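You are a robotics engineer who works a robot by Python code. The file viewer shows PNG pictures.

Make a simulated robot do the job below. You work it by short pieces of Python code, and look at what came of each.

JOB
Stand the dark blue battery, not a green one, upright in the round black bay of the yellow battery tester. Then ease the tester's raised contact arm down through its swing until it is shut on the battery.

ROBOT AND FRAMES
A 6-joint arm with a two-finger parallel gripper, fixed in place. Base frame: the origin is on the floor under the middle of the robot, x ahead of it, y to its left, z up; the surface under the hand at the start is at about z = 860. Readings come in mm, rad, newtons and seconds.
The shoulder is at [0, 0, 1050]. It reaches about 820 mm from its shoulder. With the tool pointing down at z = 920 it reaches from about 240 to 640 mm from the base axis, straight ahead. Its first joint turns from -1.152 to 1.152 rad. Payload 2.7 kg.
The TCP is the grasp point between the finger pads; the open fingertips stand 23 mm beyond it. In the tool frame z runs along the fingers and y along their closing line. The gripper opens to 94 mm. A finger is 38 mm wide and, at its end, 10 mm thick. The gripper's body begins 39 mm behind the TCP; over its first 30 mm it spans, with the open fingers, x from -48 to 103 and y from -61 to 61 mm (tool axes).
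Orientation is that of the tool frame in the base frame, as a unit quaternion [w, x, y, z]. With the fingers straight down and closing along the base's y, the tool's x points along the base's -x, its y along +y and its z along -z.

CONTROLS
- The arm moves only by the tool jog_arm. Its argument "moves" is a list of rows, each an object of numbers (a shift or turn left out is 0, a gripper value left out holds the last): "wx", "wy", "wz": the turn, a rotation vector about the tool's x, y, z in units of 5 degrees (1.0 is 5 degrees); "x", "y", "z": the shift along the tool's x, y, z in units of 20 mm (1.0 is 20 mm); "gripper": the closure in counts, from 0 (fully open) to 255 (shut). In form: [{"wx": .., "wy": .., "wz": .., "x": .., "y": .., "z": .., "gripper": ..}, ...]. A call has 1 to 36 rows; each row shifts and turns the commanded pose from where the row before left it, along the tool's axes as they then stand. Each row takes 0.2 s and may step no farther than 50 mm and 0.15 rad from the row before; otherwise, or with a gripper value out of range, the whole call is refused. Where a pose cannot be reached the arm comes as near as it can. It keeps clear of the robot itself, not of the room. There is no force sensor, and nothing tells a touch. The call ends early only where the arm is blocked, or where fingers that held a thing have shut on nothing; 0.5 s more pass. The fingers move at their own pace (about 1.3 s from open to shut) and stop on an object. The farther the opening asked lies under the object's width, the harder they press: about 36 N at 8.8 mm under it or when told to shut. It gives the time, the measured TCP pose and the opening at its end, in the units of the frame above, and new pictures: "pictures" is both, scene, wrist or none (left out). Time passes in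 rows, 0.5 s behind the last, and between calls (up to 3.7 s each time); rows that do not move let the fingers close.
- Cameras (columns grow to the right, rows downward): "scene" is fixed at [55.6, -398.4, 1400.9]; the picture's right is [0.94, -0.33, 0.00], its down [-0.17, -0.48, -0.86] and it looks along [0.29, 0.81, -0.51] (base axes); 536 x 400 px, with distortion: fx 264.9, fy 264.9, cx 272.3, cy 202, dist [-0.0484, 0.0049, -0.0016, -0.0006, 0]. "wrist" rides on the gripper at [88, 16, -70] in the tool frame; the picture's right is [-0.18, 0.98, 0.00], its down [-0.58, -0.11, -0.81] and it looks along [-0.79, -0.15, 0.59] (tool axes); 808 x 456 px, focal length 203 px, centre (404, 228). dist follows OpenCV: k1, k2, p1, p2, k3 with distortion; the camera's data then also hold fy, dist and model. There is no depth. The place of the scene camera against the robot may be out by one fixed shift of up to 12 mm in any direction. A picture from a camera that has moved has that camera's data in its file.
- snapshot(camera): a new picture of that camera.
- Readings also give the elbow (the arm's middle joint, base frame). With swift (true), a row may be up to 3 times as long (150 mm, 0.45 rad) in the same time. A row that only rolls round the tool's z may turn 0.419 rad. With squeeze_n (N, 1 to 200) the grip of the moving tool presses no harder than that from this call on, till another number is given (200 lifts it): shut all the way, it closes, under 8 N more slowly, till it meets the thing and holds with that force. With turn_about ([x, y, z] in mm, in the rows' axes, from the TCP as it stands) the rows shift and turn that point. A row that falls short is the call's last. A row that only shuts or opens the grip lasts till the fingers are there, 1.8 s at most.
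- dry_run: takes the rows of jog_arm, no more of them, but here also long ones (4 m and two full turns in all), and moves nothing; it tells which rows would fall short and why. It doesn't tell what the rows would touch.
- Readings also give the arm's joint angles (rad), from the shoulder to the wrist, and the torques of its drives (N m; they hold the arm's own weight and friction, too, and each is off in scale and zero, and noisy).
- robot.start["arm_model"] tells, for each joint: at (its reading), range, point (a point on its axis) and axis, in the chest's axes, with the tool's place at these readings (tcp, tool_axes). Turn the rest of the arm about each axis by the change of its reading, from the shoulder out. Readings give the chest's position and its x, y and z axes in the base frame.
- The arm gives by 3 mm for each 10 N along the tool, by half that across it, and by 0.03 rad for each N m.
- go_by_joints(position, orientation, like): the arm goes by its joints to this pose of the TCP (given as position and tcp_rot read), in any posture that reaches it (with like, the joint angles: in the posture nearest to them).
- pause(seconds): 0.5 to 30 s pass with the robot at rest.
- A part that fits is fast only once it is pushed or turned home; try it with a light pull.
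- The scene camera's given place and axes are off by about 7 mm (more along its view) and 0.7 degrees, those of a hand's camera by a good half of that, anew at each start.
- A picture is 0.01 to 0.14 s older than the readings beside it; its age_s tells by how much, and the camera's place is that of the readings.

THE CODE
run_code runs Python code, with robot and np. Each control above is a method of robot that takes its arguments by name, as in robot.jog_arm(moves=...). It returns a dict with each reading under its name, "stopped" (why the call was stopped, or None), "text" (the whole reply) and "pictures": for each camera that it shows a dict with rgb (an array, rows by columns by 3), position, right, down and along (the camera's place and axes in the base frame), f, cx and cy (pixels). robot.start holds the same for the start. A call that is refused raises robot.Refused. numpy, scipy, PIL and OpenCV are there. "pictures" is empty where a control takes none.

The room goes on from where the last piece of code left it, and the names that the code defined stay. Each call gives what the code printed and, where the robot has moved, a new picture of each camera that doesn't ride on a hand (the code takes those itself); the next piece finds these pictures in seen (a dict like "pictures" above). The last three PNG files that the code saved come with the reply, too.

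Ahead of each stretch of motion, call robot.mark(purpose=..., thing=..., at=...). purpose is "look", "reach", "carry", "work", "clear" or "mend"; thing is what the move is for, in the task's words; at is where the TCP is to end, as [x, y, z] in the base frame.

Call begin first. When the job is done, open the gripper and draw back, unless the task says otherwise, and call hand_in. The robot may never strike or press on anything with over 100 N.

Request:
begin()

```text
The code runs in /workdir/runs/start0.
time: 0.0
position: [263.3, 332.0, 1185.6]
tcp_rot: [-0.001, -0.001, 1.0, 0.002]
grip_width: 94.1
joint angles: [-1.014, 0.227, 0.0, 1.426, 0.002, 1.487, 1.014]
joint torques: [0.86, -9.68, 1.16, -7.14, -0.39, -0.01, 0.04]
elbow: [54.3, 85.0, 1358.5]
chest position: [0.3, -0.1, 1050.2]
chest axes: [[1.0, 0.0, 0.0], [0.0, 1.0, 0.0], [0.0, 0.0, 1.0]]
at 0 s; pictures: scene
```

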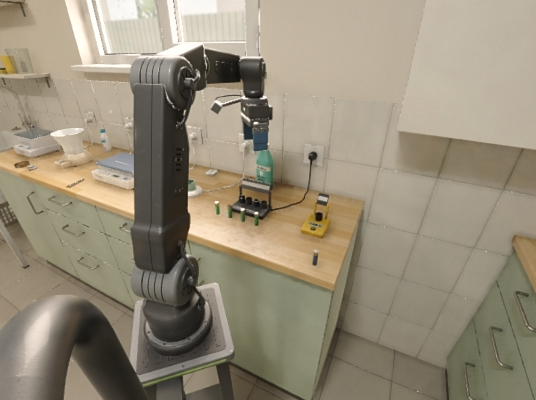

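```python
import numpy as np, cv2, json
from PIL import Image
print({k:v for k,v in robot.start.items() if k not in('pictures',)})
s=robot.snapshot(camera='scene'); w=robot.snapshot(camera='wrist')
S=s['pictures']['scene']; W=w['pictures']['wrist']
for P in (S,W): print({k:v for k,v in P.items() if k!='rgb'})
def save(P,name,box=None,sc=1):
    im=Image.fromarray(P['rgb'] if isinstance(P,dict) else P)
    if box: im=im.crop(box)
    im=im.resize((int(im.width*sc),int(im.height*sc)),Image.BICUBIC); im.save(name)
save(S,'s.png',(200,130,380,290),6); save(W,'w.png',None,2)
```

```text
{'stopped': None, 'text': 'time: 0.0\nposition: [263.3, 332.0, 1185.6]\ntcp_rot: [-0.001, -0.001, 1.0, 0.002]\ngrip_width: 94.1\njoint angles: [-1.014, 0.227, 0.0, 1.426, 0.002, 1.487, 1.014]\njoint torques: [0.86, -9.68, 1.16, -7.14, -0.39, -0.01, 0.04]\nelbow: [54.3, 85.0, 1358.5]\nchest position: [0.3, -0.1, 1050.2]\nchest axes: [[1.0, 0.0, 0.0], [0.0, 1.0, 0.0], [0.0, 0.0, 1.0]]', 'time': 0.0, 'position': [263.3, 332.0, 1185.6], 'tcp_rot': [-0.001, -0.001, 1.0, 0.002], 'grip_width': 94.1, 'joint angles': [-1.014, 0.227, 0.0, 1.426, 0.002, 1.487, 1.014], 'joint torques': [0.86, -9.68, 1.16, -7.14, -0.39, -0.01, 0.04], 'elbow': [54.3, 85.0, 1358.5], 'chest position': [0.3, -0.1, 1050.2], 'chest axes': [[1.0, 0.0, 0.0], [0.0, 1.0, 0.0], [0.0, 0.0, 1.0]], 'arm_model': {'at': [-1.01421, 0.22619, 0.0, 1.42611, 0.00244, 1.48702, 1.01369], 'range': [[-1.11701, 1.11701], [-1.46608, 2.05949], [0.0, 0.0], [0.03491, 2.56563], [-2.86234, 2.86234], [-2.00713, 2.00713], [-3.00197, 3.00197]], 'point': [[0.0, 0.0, -117.0], [0.0, 0.0, 0.0], [11.4, 18.3, 93.6], [52.5, 84.3, 305.5], [107.6, 172.9, 325.3], [263.4, 331.4, 307.4], [263.4, 331.6, 242.4]], 'axis': [[0.0, 0.0, -1.0], [-0.8491, 0.5283, 0.0], [0.0,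 0.0, 0.0], [-0.8491, 0.5283, 0.0], [0.5265, 0.8462, -0.0815], [-0.849, 0.5285, 0.0024], [-0.0009, 0.0031, -1.0]], 'slides': [False, False, False, False, False, False, False], 'tcp': [263.3, 331.9, 135.4], 'tool_axes': [[-1.0, -0.0003, 0.0009], [-0.0003, 1.0, 0.0031], [-0.0009, 0.0031, -1.0]]}}
{'position': array([  55.6, -398.4, 1400.9]), 'right': array([ 0.9435, -0.3313,  0.    ]), 'down': array([-0.1674, -0.4768, -0.8629]), 'along': array([ 0.2859,  0.8142, -0.5054]), 'f': 264.9, 'cx': 272.3, 'cy': 202.0, 'fy': 264.9, 'dist': array([-0.0484,  0.0049, -0.0016, -0.0006,  0.    ]), 'model': 'radial', 'age_s': 0.131}
{'position': array([ 174.6,  347.4, 1255.3]), 'right': array([0.1842, 0.9829, 0.0035]), 'down': array([ 0.5799, -0.1116,  0.807 ]), 'along': array([ 0.7936, -0.1466, -0.5905]), 'f': 203.2, 'cx': 404.0, 'cy': 228.0, 'age_s': 0.129}
at 0 s; pictures: s.png, w.png
```

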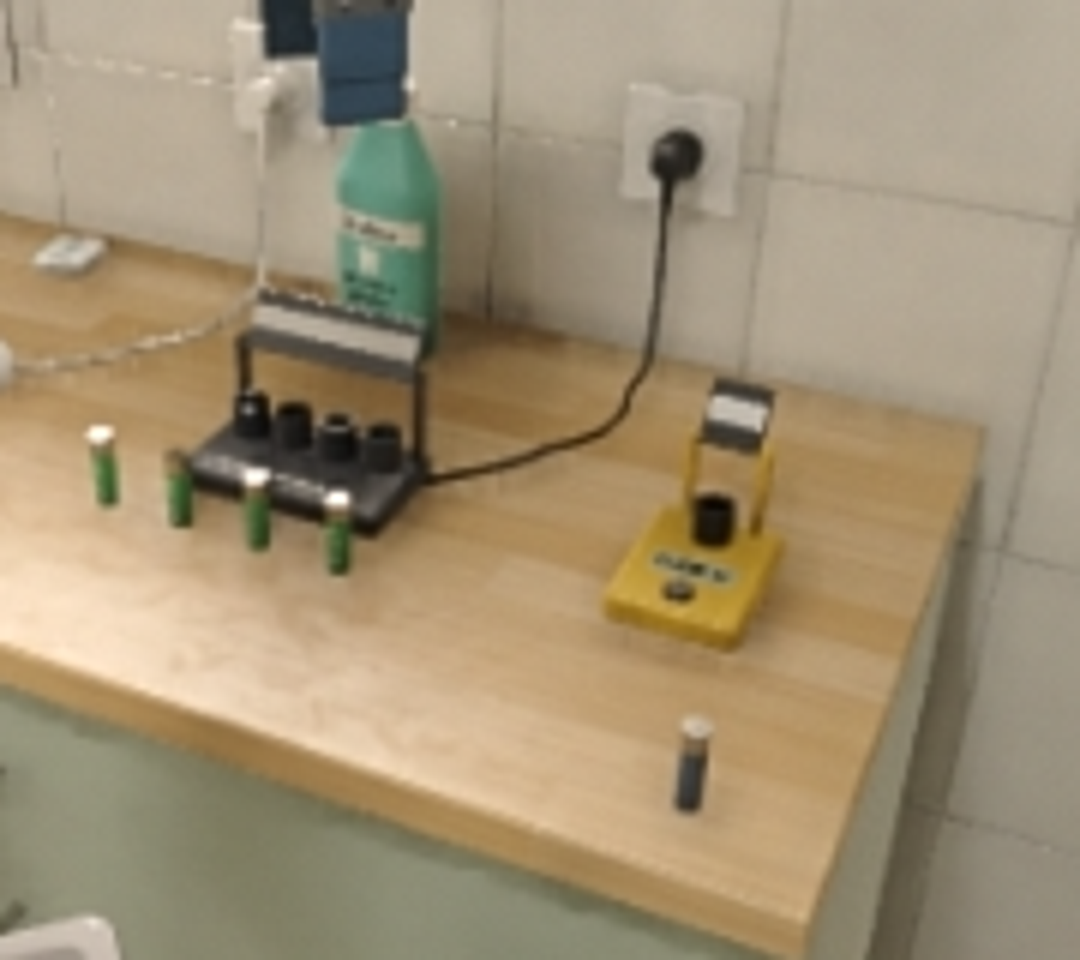

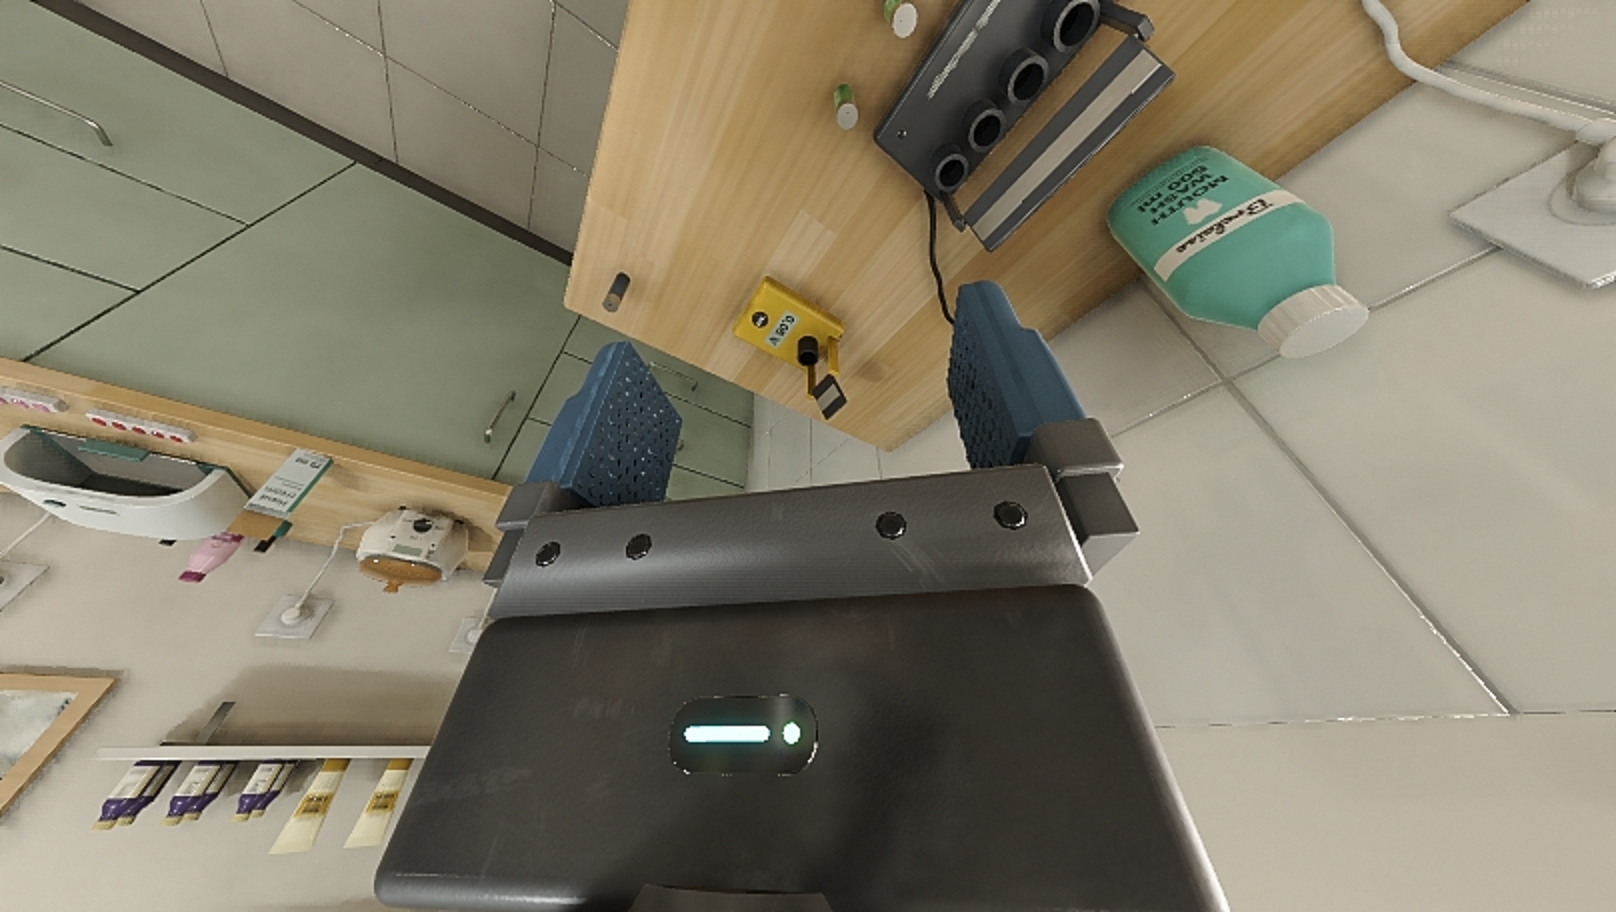

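```python
from scipy.spatial.transform import Rotation as Rot
def ray(P,u,v):
    if 'dist' in P:
        K=np.array([[P['f'],0,P['cx']],[0,P.get('fy',P['f']),P['cy']],[0,0,1]])
        x,y=cv2.undistortPoints(np.array([[[u,v]]],float),K,np.array(P['dist']))[0,0]
    else: x,y=(u-P['cx'])/P['f'],(v-P['cy'])/P['f']
    d=P['along']+x*P['right']+y*P['down']; return np.array(P['position'],float),d/np.linalg.norm(d)
def onz(P,u,v,z):
    o,d=ray(P,u,v); return o+d*(z-o[2])/d[2]
def proj(P,X):
    X=np.atleast_2d(X)-P['position']; c=np.stack([X@P['right'],X@P['down'],X@P['along']],1)
    K=np.array([[P['f'],0,P['cx']],[0,P.get('fy',P['f']),P['cy']],[0,0,1]])
    return cv2.projectPoints(c,np.zeros(3),np.zeros(3),K,np.array(P.get('dist',np.zeros(5))))[0][:,0]
def tri(obs):
    A=np.zeros((3,3));b=np.zeros(3);R=[]
    for P,u,v in obs:
        o,d=ray(P,u,v);M=np.eye(3)-np.outer(d,d);A+=M;b+=M@o;R.append((M,o))
    X=np.linalg.solve(A,b);return X,[round(float(np.linalg.norm(M@(X-o))),1) for M,o in R]
from PIL import ImageDraw
def crop(P,name,box,sc,pts=None,step=10):
    im=Image.fromarray(P['rgb']).crop(box); im=im.resize((im.width*sc,im.height*sc),Image.LANCZOS)
    d=ImageDraw.Draw(im)
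    for u in range(-(-box[0]//step)*step,box[2],step):
        x=(u-box[0]+.5)*sc; d.line([x,0,x,8],fill='red'); d.text((x+2,8),str(u),fill='red')
    for v in range(-(-box[1]//step)*step,box[3],step):
        y=(v-box[1]+.5)*sc; d.line([0,y,8,y],fill='red'); d.text((10,y-4),str(v),fill='red')
    if pts is not None:
        for u,v in proj(P,np.array(pts,float)):
            x=(u-box[0]+.5)*sc;y=(v-box[1]+.5)*sc; d.ellipse([x-1.5,y-1.5,x+1.5,y+1.5],fill='magenta')
    im.save(name)
S0,W0=S,W
crop(S,'s.png',(290,185,340,275),12)
crop(W,'w.png',(290,125,440,220),10)
np.set_printoptions(precision=2,suppress=True)
print(onz(S,314.5,264,860),onz(W,311,139,860))
```

```text
[359.16  97.07 860.  ] [364.94 118.48 860.  ]
at 0 s; pictures: s.png, w.png
```

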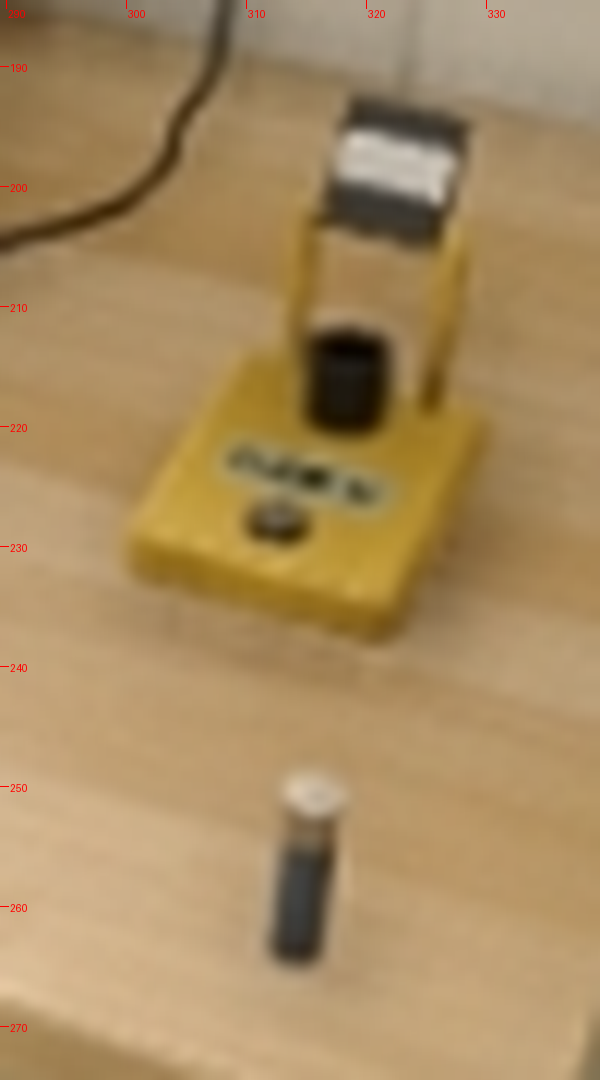

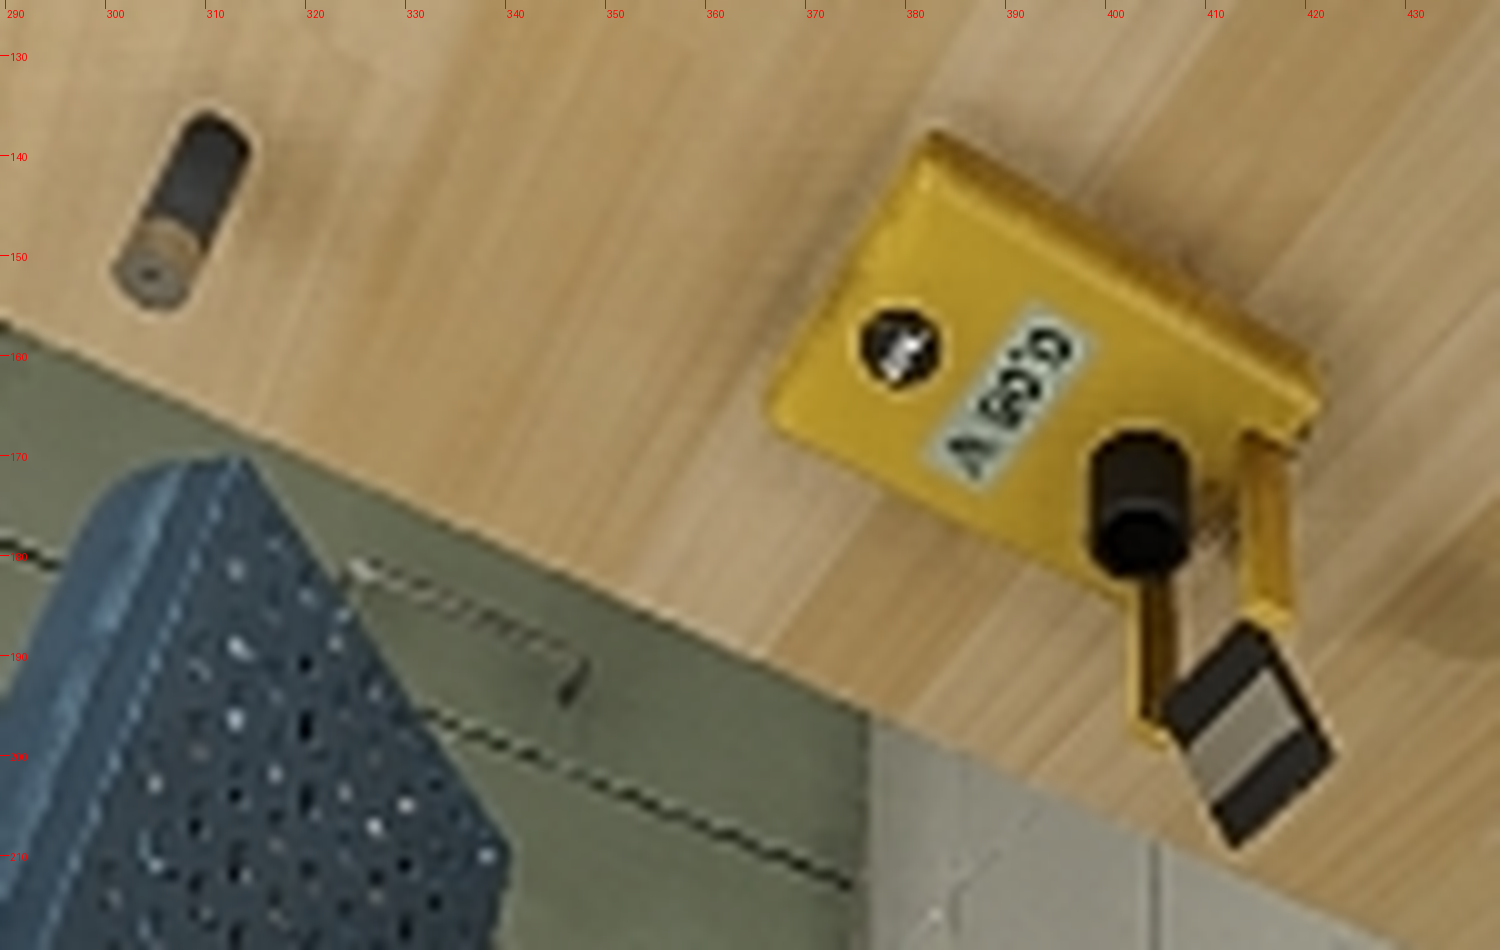

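```python
pts={'bat_top':((315.7,250.6),(304.6,151.8)),'bat_bot':((314,263.3),(311,139.3)),
'bay_top':((318.6,213.3),(403.3,178.5)),'button':((312.5,227.5),(379.6,159.3)),
'armTL':((318.7,192.6),(423,200)),'armTR':((328.6,194.7),(412.7,209.2)),
'postL':((315,202.5),(416.5,185.5)),'postR':((327.5,205),(404.8,198)),
'FL':((300.3,229.5),(382,141.5)),'FR':((322,235),(366.3,166)),'BR':((330,219.5),(403,184)),'BL':((310.5,214),(421.5,165)),
'corner':((363.5,202),(443.5,225)),'corner2':((334,284),(282.5,152))}
for k,(a,b) in pts.items(): print(k,*tri([(S,*a),(W,*b)]))
```

```text
bat_top [368.58 112.66 896.  ] [1.0, 1.0]
bat_bot [368.56 112.   848.14] [2.4, 2.4]
bay_top [472.58 291.07 893.49] [1.2, 1.2]
button [428.23 247.   872.28] [1.3, 1.3]
armTL [487.5  330.51 953.85] [0.9, 0.9]
armTR [512.7  304.74 953.85] [0.6, 0.6]
postL [471.16 319.98 922.89] [2.1, 2.1]
postR [503.62 288.53 923.5 ] [1.7, 1.7]
FL [391.71 261.75 863.83] [3.1, 3.1]
FR [445.58 209.6  863.08] [1.5, 1.5]
BR [516.76 282.05 862.11] [0.5, 0.5]
BL [464.85 334.75 865.6 ] [1.4, 1.4]
corner [737.68 378.97 840.38] [1.7, 1.7]
corner2 [388.    27.25 840.41] [2.7, 2.7]
at 0 s; pictures: none, as the robot has not moved
```

```python
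def Rq(q): return Rot.from_quat([q[1],q[2],q[3],q[0]]).as_matrix()
def toolcam(P,r):
    R=Rq(r['tcp_rot']);p=np.array(r['position'])
    Q=dict(P);Q['position']=R.T@(P['position']-p)
    for k in('right','down','along'):Q[k]=R.T@P[k]
    return Q
TC=toolcam(W,robot.start);print({k:v for k,v in TC.items() if k!='rgb'})
crop(W,'a.png',(245,160,355,270),9); crop(W,'b.png',(460,130,570,245),9)
```

```text
{'position': array([ 88.81,  15.86, -69.46]), 'right': array([-0.19,  0.98,  0.  ]), 'down': array([-0.58, -0.11, -0.81]), 'along': array([-0.79, -0.15,  0.59]), 'f': 203.2, 'cx': 404.0, 'cy': 228.0, 'age_s': 0.129}
at 0 s; pictures: a.png, b.png
```

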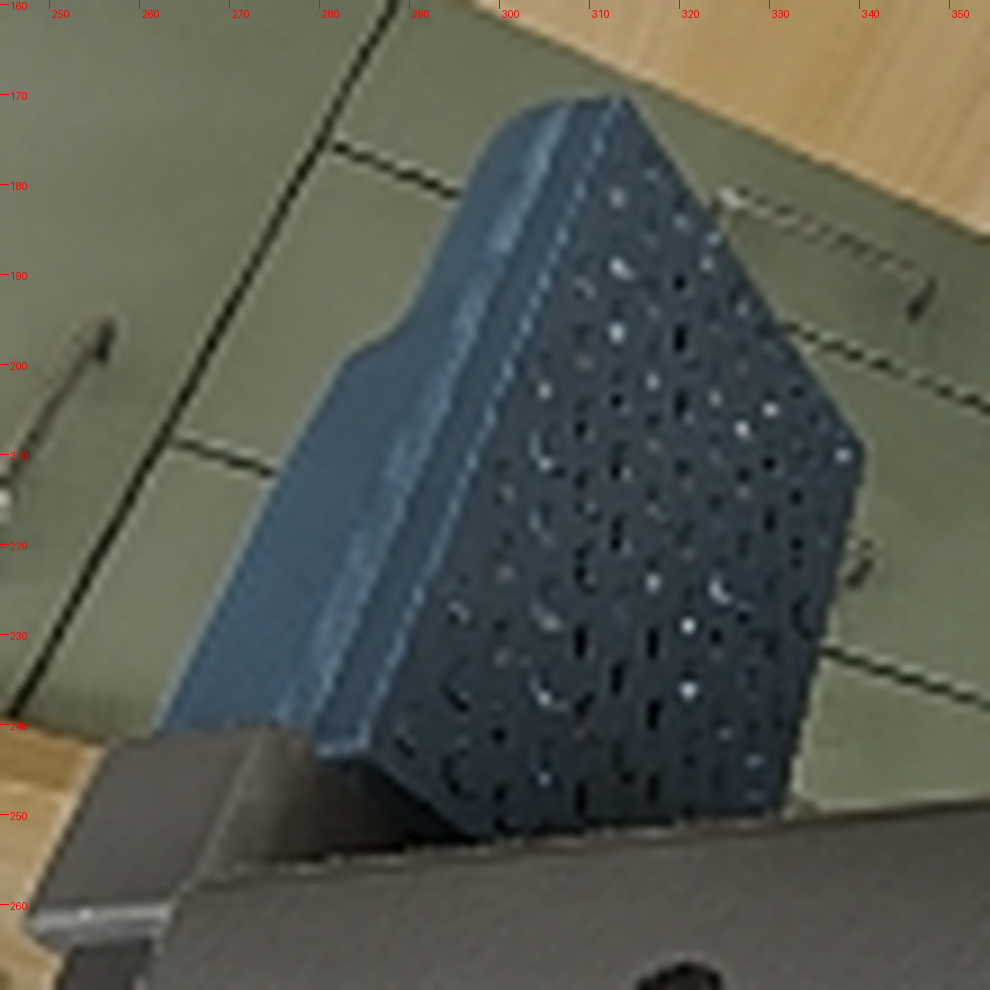

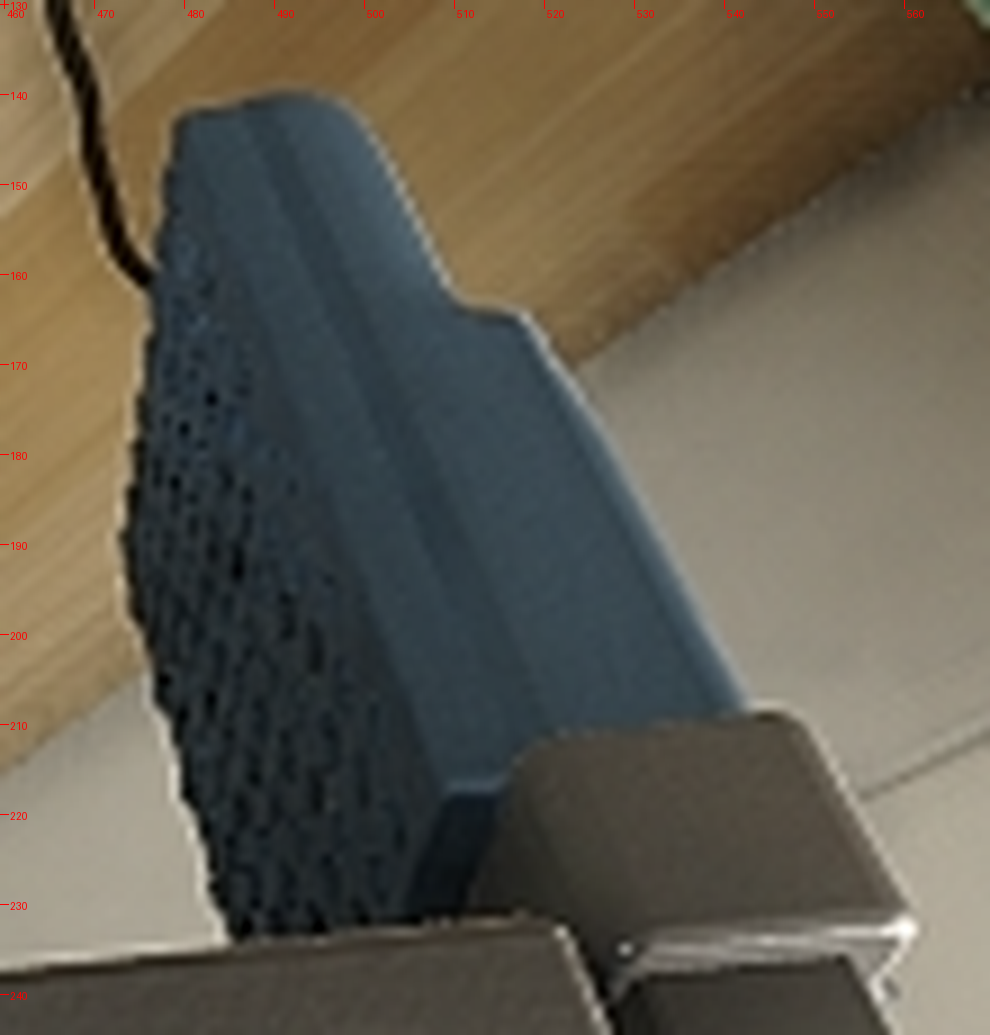

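```python
for X in [(19,-47,23),(-19,-47,23),(19,47,23),(-19,47,23),(19,-47,-23),(19,47,-23)]: print(X,proj(TC,np.array(X,float)))
def ony(P,u,v,y):
    o,d=ray(P,u,v); return o+d*(y-o[1])/d[1]
for u,v,y in [(313.3,170,-47),(340.7,209.5,-47),(285,243,-47),(478.8,142.5,47),(473,189,47),(509,217.5,47)]: print(ony(TC,u,v,y))
```

```text
(19, -47, 23) [[320.97 181.12]]
(-19, -47, 23) [[347.35 220.44]]
(19, 47, 23) [[488.24 154.92]]
(-19, 47, 23) [[480.07 204.2 ]]
(19, -47, -23) [[296.6 249.3]]
(19, 47, -23) [[517.43 226.37]]
[ 27.24 -47.    22.83]
[ -7.43 -47.    23.69]
[ 26.46 -47.   -24.2 ]
[13.77 47.   42.97]
[-25.13  47.    43.99]
[ 14.92  47.   -15.37]
at 0 s; pictures: none, as the robot has not moved
```

```python
from scipy.optimize import least_squares
def adj(P,dp,dr):
    Q=dict(P);R=Rot.from_rotvec(dr).as_matrix();Q['position']=P['position']+dp
    for k in('right','down','along'):Q[k]=R@P[k]
    return Q
fobs=[((1,-1,0),(313.3,170)),((-1,-1,0),(340.7,209.5)),((1,-1,1),(285,243)),((1,1,0),(478.8,142.5)),((-1,1,0),(473,190)),((1,1,1),(509,217.5))]
def fres(x):
    C=adj(TC,x[:3],x[3:6]);hw,z0,z1=x[6:9];r=[]
    for (a,b,c),uv in fobs: r+=list((proj(C,np.array([a*hw,b*47.05,z1 if c else z0]))[0]-uv)/0.8)
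    return np.array(r+list(x[:3]/4)+list(x[3:6]/0.007)+[(hw-19)/.7,(z0-23)/.5,(z1+23)/5])
o=least_squares(fres,[0,0,0,0,0,0,19,23,-23]);print(o.x[:3],np.degrees(o.x[3:6]),o.x[6:],o.fun)
xw=o.x[:6].copy()
def wcam(P,r,x=None):
    x=xw if x is None else x
    R=Rq(r['tcp_rot']);return adj(P,R@x[:3],R@x[3:6])
W0c=wcam(W0,robot.start)
for k,(a,b) in pts.items(): print(k,*tri([(S,*a),(W0c,*b)]))
```

```text
[-4.76  3.3  -5.71] [-0.29 -0.3   0.03] [ 17.92  23.13 -27.41] [ 0.6  -0.01 -0.52 -0.28 -0.03  0.15  0.25 -0.8   0.21  1.46 -0.31 -0.1
 -1.19  0.82 -1.43 -0.72 -0.76  0.06 -1.54  0.27 -0.88]
bat_top [373.79 115.18 895.42] [5.2, 5.2]
bat_bot [374.01 114.67 846.98] [6.6, 6.6]
bay_top [478.86 295.39 893.44] [6.1, 6.1]
button [434.35 250.96 871.56] [5.9, 5.9]
armTL [493.34 334.85 954.86] [5.8, 5.8]
armTR [518.49 308.84 955.07] [5.5, 5.5]
postL [477.25 324.42 923.29] [7.0, 7.0]
postR [509.65 292.65 924.23] [6.6, 6.6]
FL [397.72 265.86 862.62] [7.6, 7.6]
FR [451.7  213.25 862.47] [6.1, 6.1]
BR [523.43 286.44 861.97] [5.4, 5.4]
BL [471.52 339.74 864.9 ] [6.3, 6.3]
corner [744.95 383.85 841.89] [7.5, 7.5]
corner2 [393.42  29.42 839.39] [6.8, 6.8]
at 0 s; pictures: none, as the robot has not moved
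```

```python
from scipy.spatial.transform import Slerp
from scipy.interpolate import CubicSpline, PchipInterpolator
cmd={'p':np.array(robot.start['position'],float),'R':Rq(robot.start['tcp_rot']),'g':0}
def Rtool(yaw,tilt=0):
    # yaw: heading of -x_tool (deg); tilt>0: fingers point forward along heading
    R0=np.diag([-1.,1,-1]); return Rot.from_euler('z',yaw,degrees=True).as_matrix()@Rot.from_euler('y',-tilt,degrees=True).as_matrix()@R0
def rows_from(poses,gs=None):
    p,R=cmd['p'].copy(),cmd['R'].copy();rows=[]
    for i,(p1,R1) in enumerate(poses):
        d=R.T@(p1-p)/20;w=np.degrees(Rot.from_matrix(R.T@R1).as_rotvec())/5
        row=dict(x=float(d[0]),y=float(d[1]),z=float(d[2]),wx=float(w[0]),wy=float(w[1]),wz=float(w[2]))
        if gs is not None and gs[i] is not None: row['gripper']=float(gs[i])
        rows.append(row);p,R=p1,R1
    return rows
def path(ps,R1,n,g=None):
    P=np.array([cmd['p']]+[np.array(p,float) for p in ps]);s=np.r_[0,np.cumsum(np.linalg.norm(np.diff(P,axis=0),axis=1)+1e-6)];s/=s[-1]
    f=PchipInterpolator(s,P) if len(P)>2 else (lambda t:P[0]+(P[1]-P[0])*t)
    R1=cmd['R'] if R1 is None else R1
    sl=Slerp([0,1],Rot.from_matrix([cmd['R'],R1]));t=np.arange(1,n+1)/n;e=np.clip(0.3*t+0.7*(3*t**2-2*t**3),0,1)
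    return [(np.array(f(a)),sl(a).as_matrix()) for a in e],(None if g is None else [round(cmd['g']+(g-cmd['g'])*a) for a in t])
views=[(W0,robot.start)]
def run(poses,gs=None,**kw):
    rows=rows_from(poses,gs);r=robot.jog_arm(moves=rows,pictures='both',**kw)
    cmd['p'],cmd['R']=poses[-1][0].copy(),poses[-1][1].copy()
    if gs is not None and gs[-1] is not None: cmd['g']=gs[-1]
    print(r['text']);print('stopped',r['stopped'],'err',np.array(r['position'])-cmd['p'],np.degrees(Rot.from_matrix(Rq(r['tcp_rot'])@cmd['R'].T).as_rotvec()))
    views.append((r['pictures']['wrist'],r));return r
print(Rtool(45,10))
poses,gs=path([(335,195,1050)],Rtool(32),8,80)
print(robot.dry_run(moves=rows_from(poses,gs))['text'])
robot.mark(purpose='reach',thing='dark blue battery',at=[370,116,912])
r=run(poses,gs)
save(views[-1][0],'w.png',None,2)
```

```text
[[-0.7  -0.71  0.12]
 [-0.7   0.71  0.12]
 [-0.17  0.   -0.98]]
every row is in reach
time: 2.1
position: [334.6, 192.8, 1049.4]
tcp_rot: [0.0, -0.275, 0.961, 0.0]
grip_width: 64.3
joint angles: [-0.651, 0.202, 0.0, 1.89, 0.002, 1.049, 0.093]
joint torques: [0.29, -9.04, 1.3, -6.5, -0.42, -0.07, 0.08]
elbow: [73.4, 56.9, 1356.5]
joints allow a turn about the tool's z of: [2.793, -2.967]
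chest position: [0.3, -0.1, 1050.2]
chest axes: [[1.0, 0.0, 0.0], [0.0, 1.0, 0.0], [0.0, 0.0, 1.0]]
stopped None err [-0.4 -2.2 -0.6] [-0.    0.   -0.06]
at 2 s; pictures: scene, w.png
```

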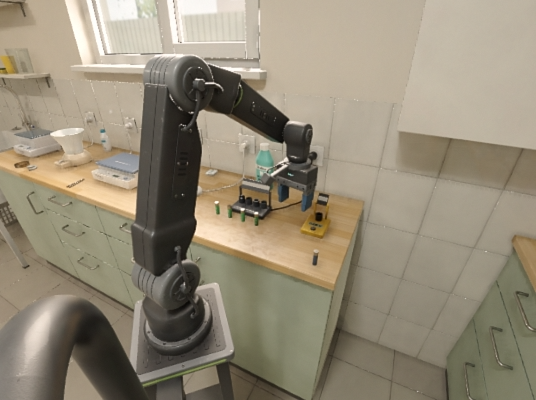

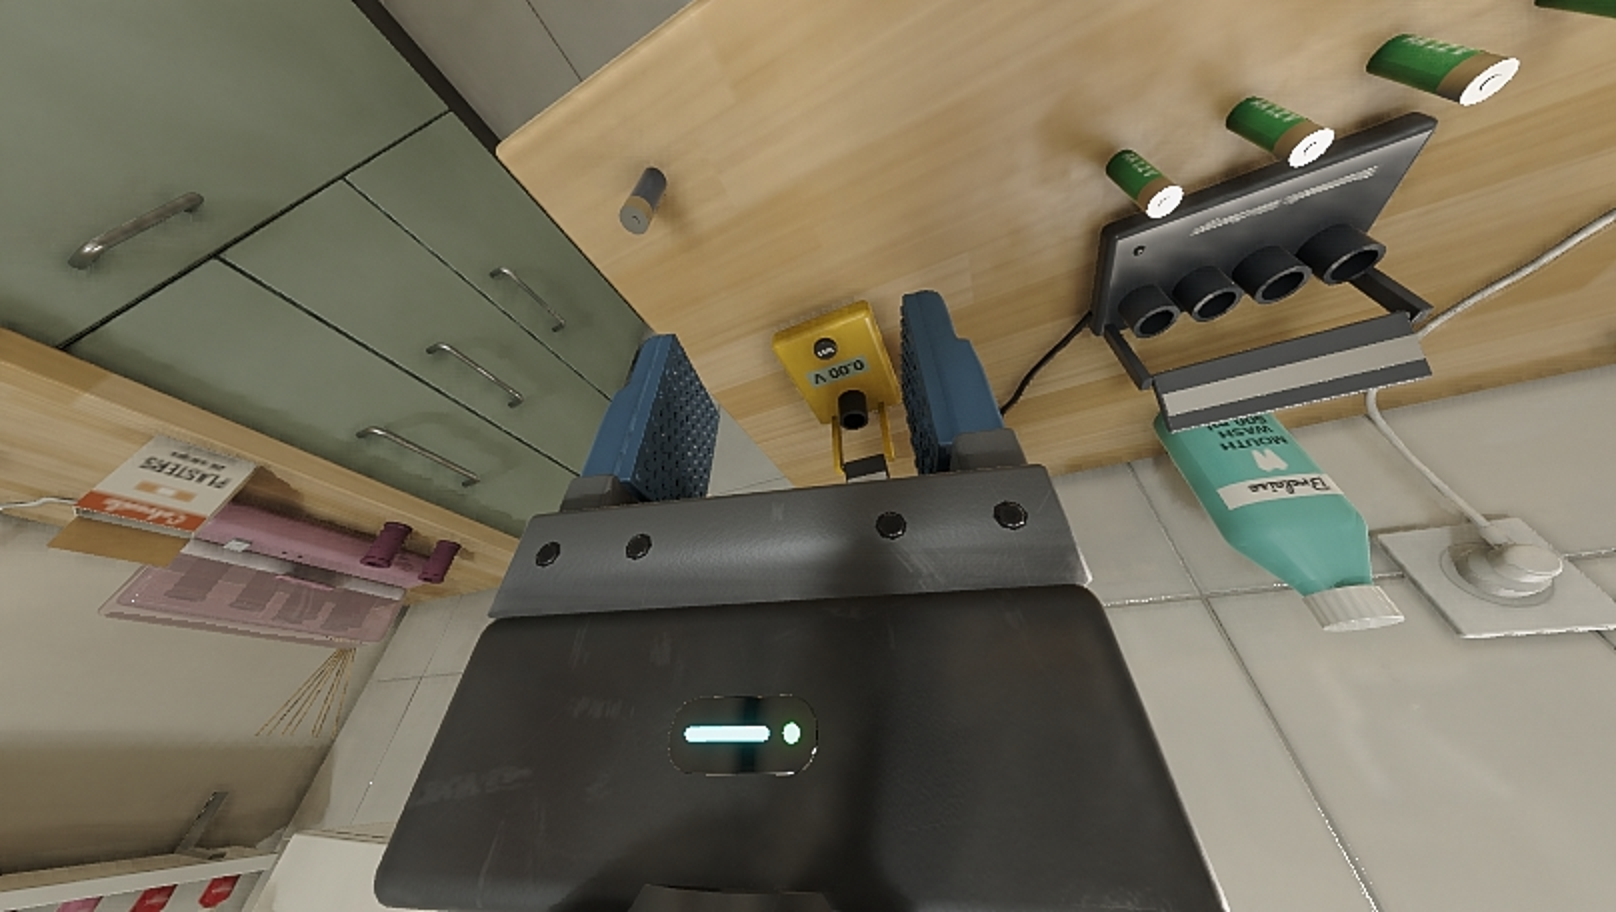

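```python
def snap():
    w=robot.snapshot(camera='wrist');print({k:v for k,v in w.items() if k in('position','tcp_rot','grip_width','time')},w['pictures']['wrist']['position']);return w
w=snap();print(w.keys(), views[-1][0]['position'])
W1=w['pictures']['wrist']
crop(W1,'a.png',(375,140,470,245),10);crop(W1,'b.png',(295,70,365,215),8);crop(W1,'c.png',(540,10,780,220),5)
```

```text
{} [ 251.3  161.1 1119. ]
dict_keys(['stopped', 'text', 'taken', 'pictures']) [ 251.3  161.1 1119. ]
at 2 s; pictures: a.png, b.png, c.png
```

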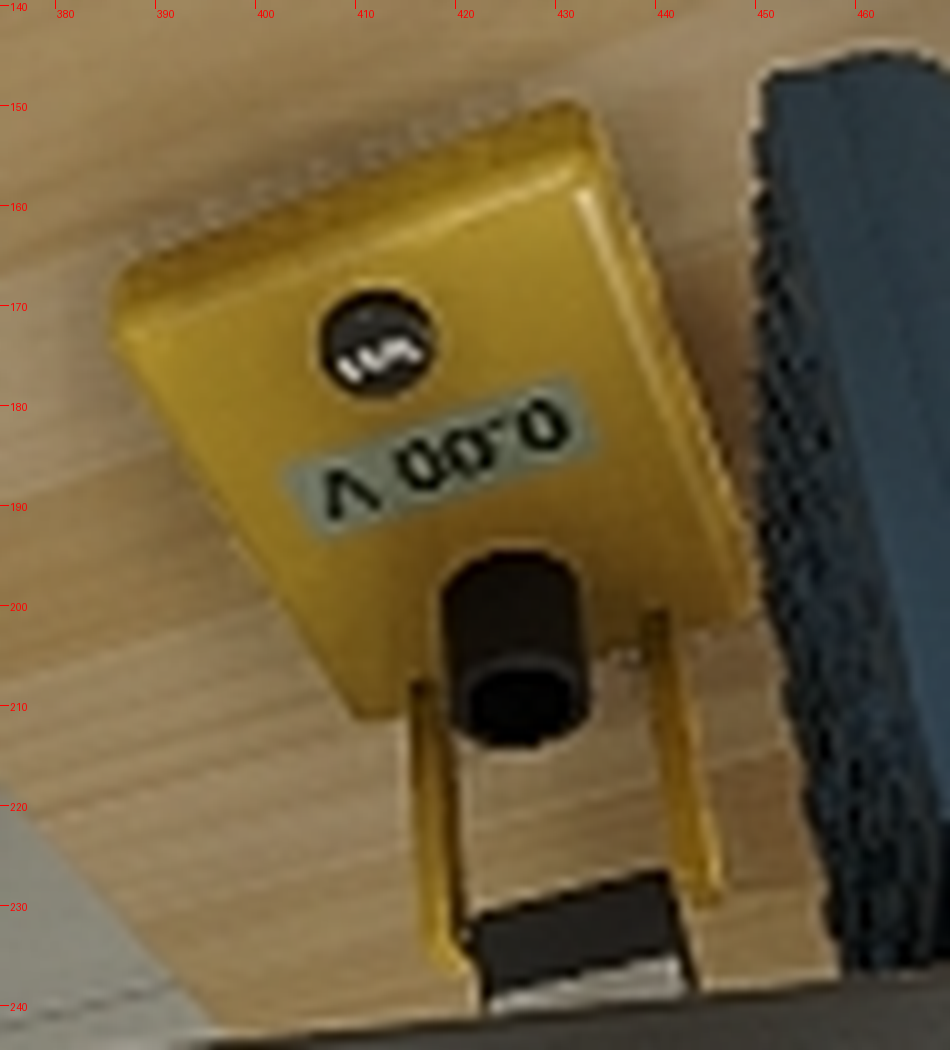

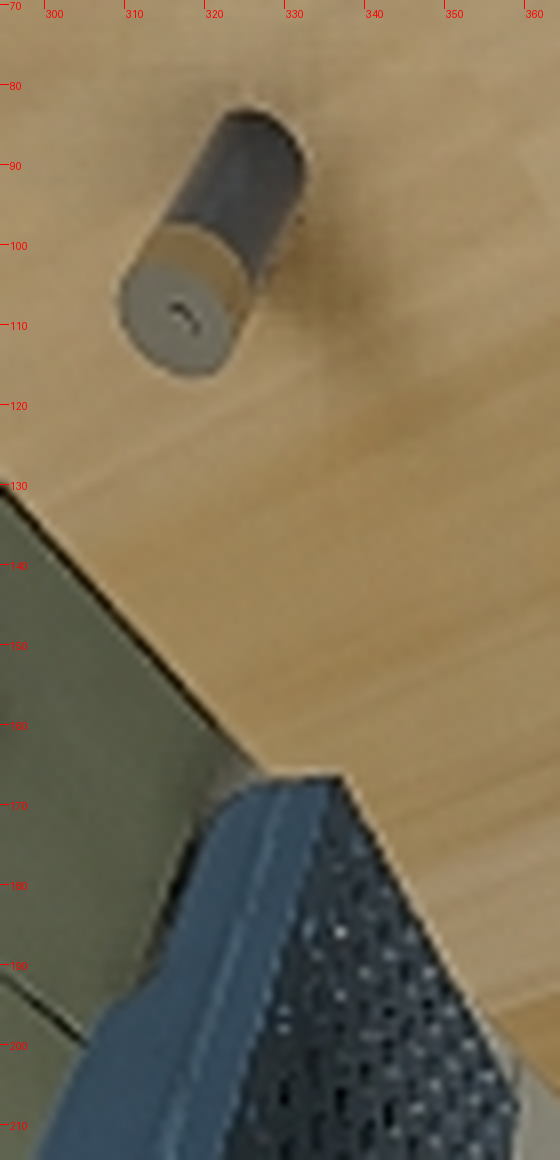

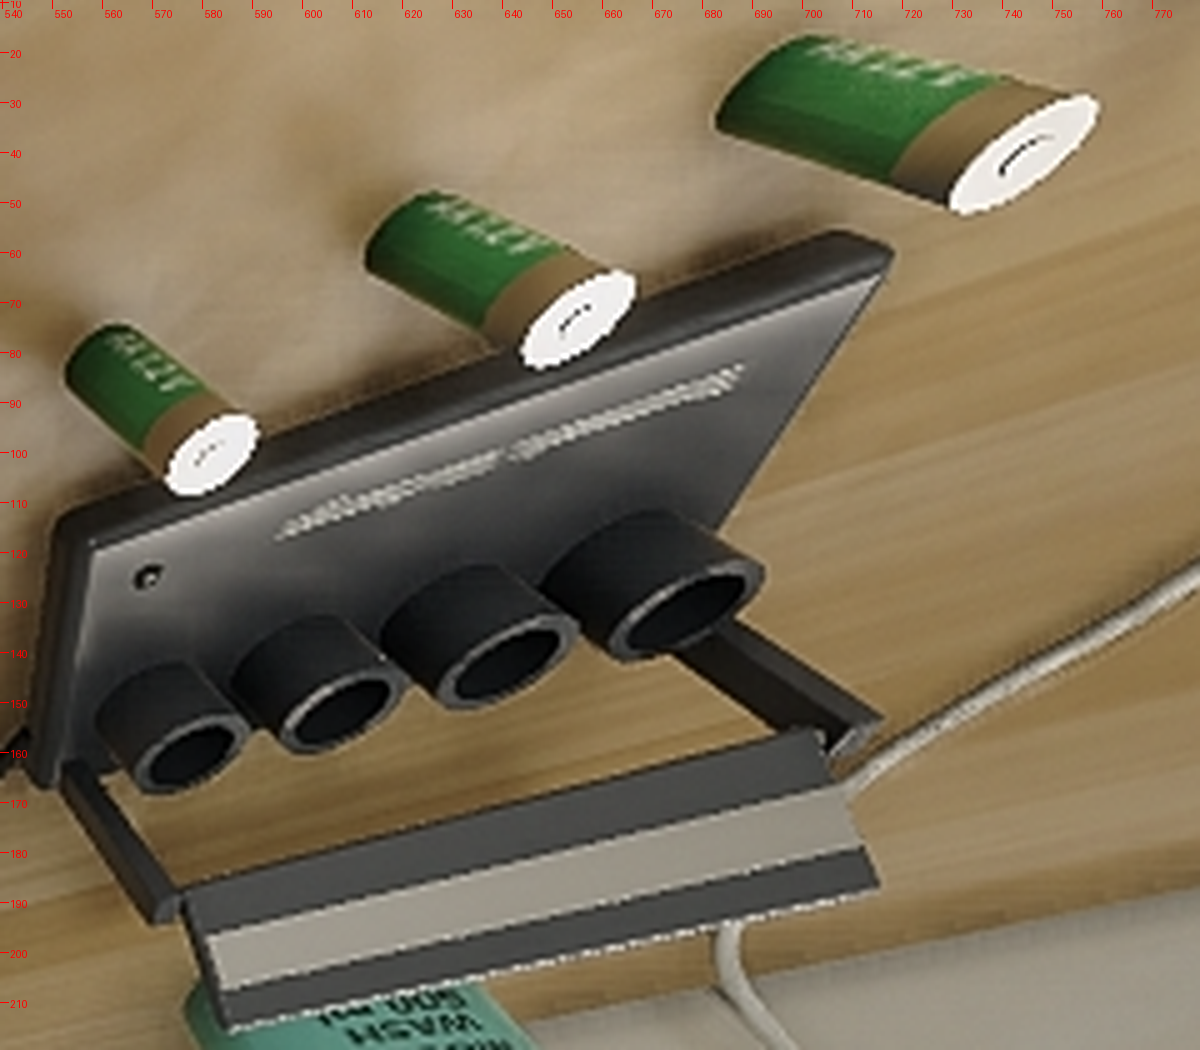

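```python
crop(W0,'a.png',(405,0,600,135),7);crop(S0,'b.png',(208,172,280,232),14)
print(toolcam(W1,r)['position'],toolcam(W1,r)['along'],TC['along'])
```

```text
[ 87.46  17.16 -69.6 ] [-0.79 -0.15  0.59] [-0.79 -0.15  0.59]
at 2 s; pictures: a.png, b.png
```

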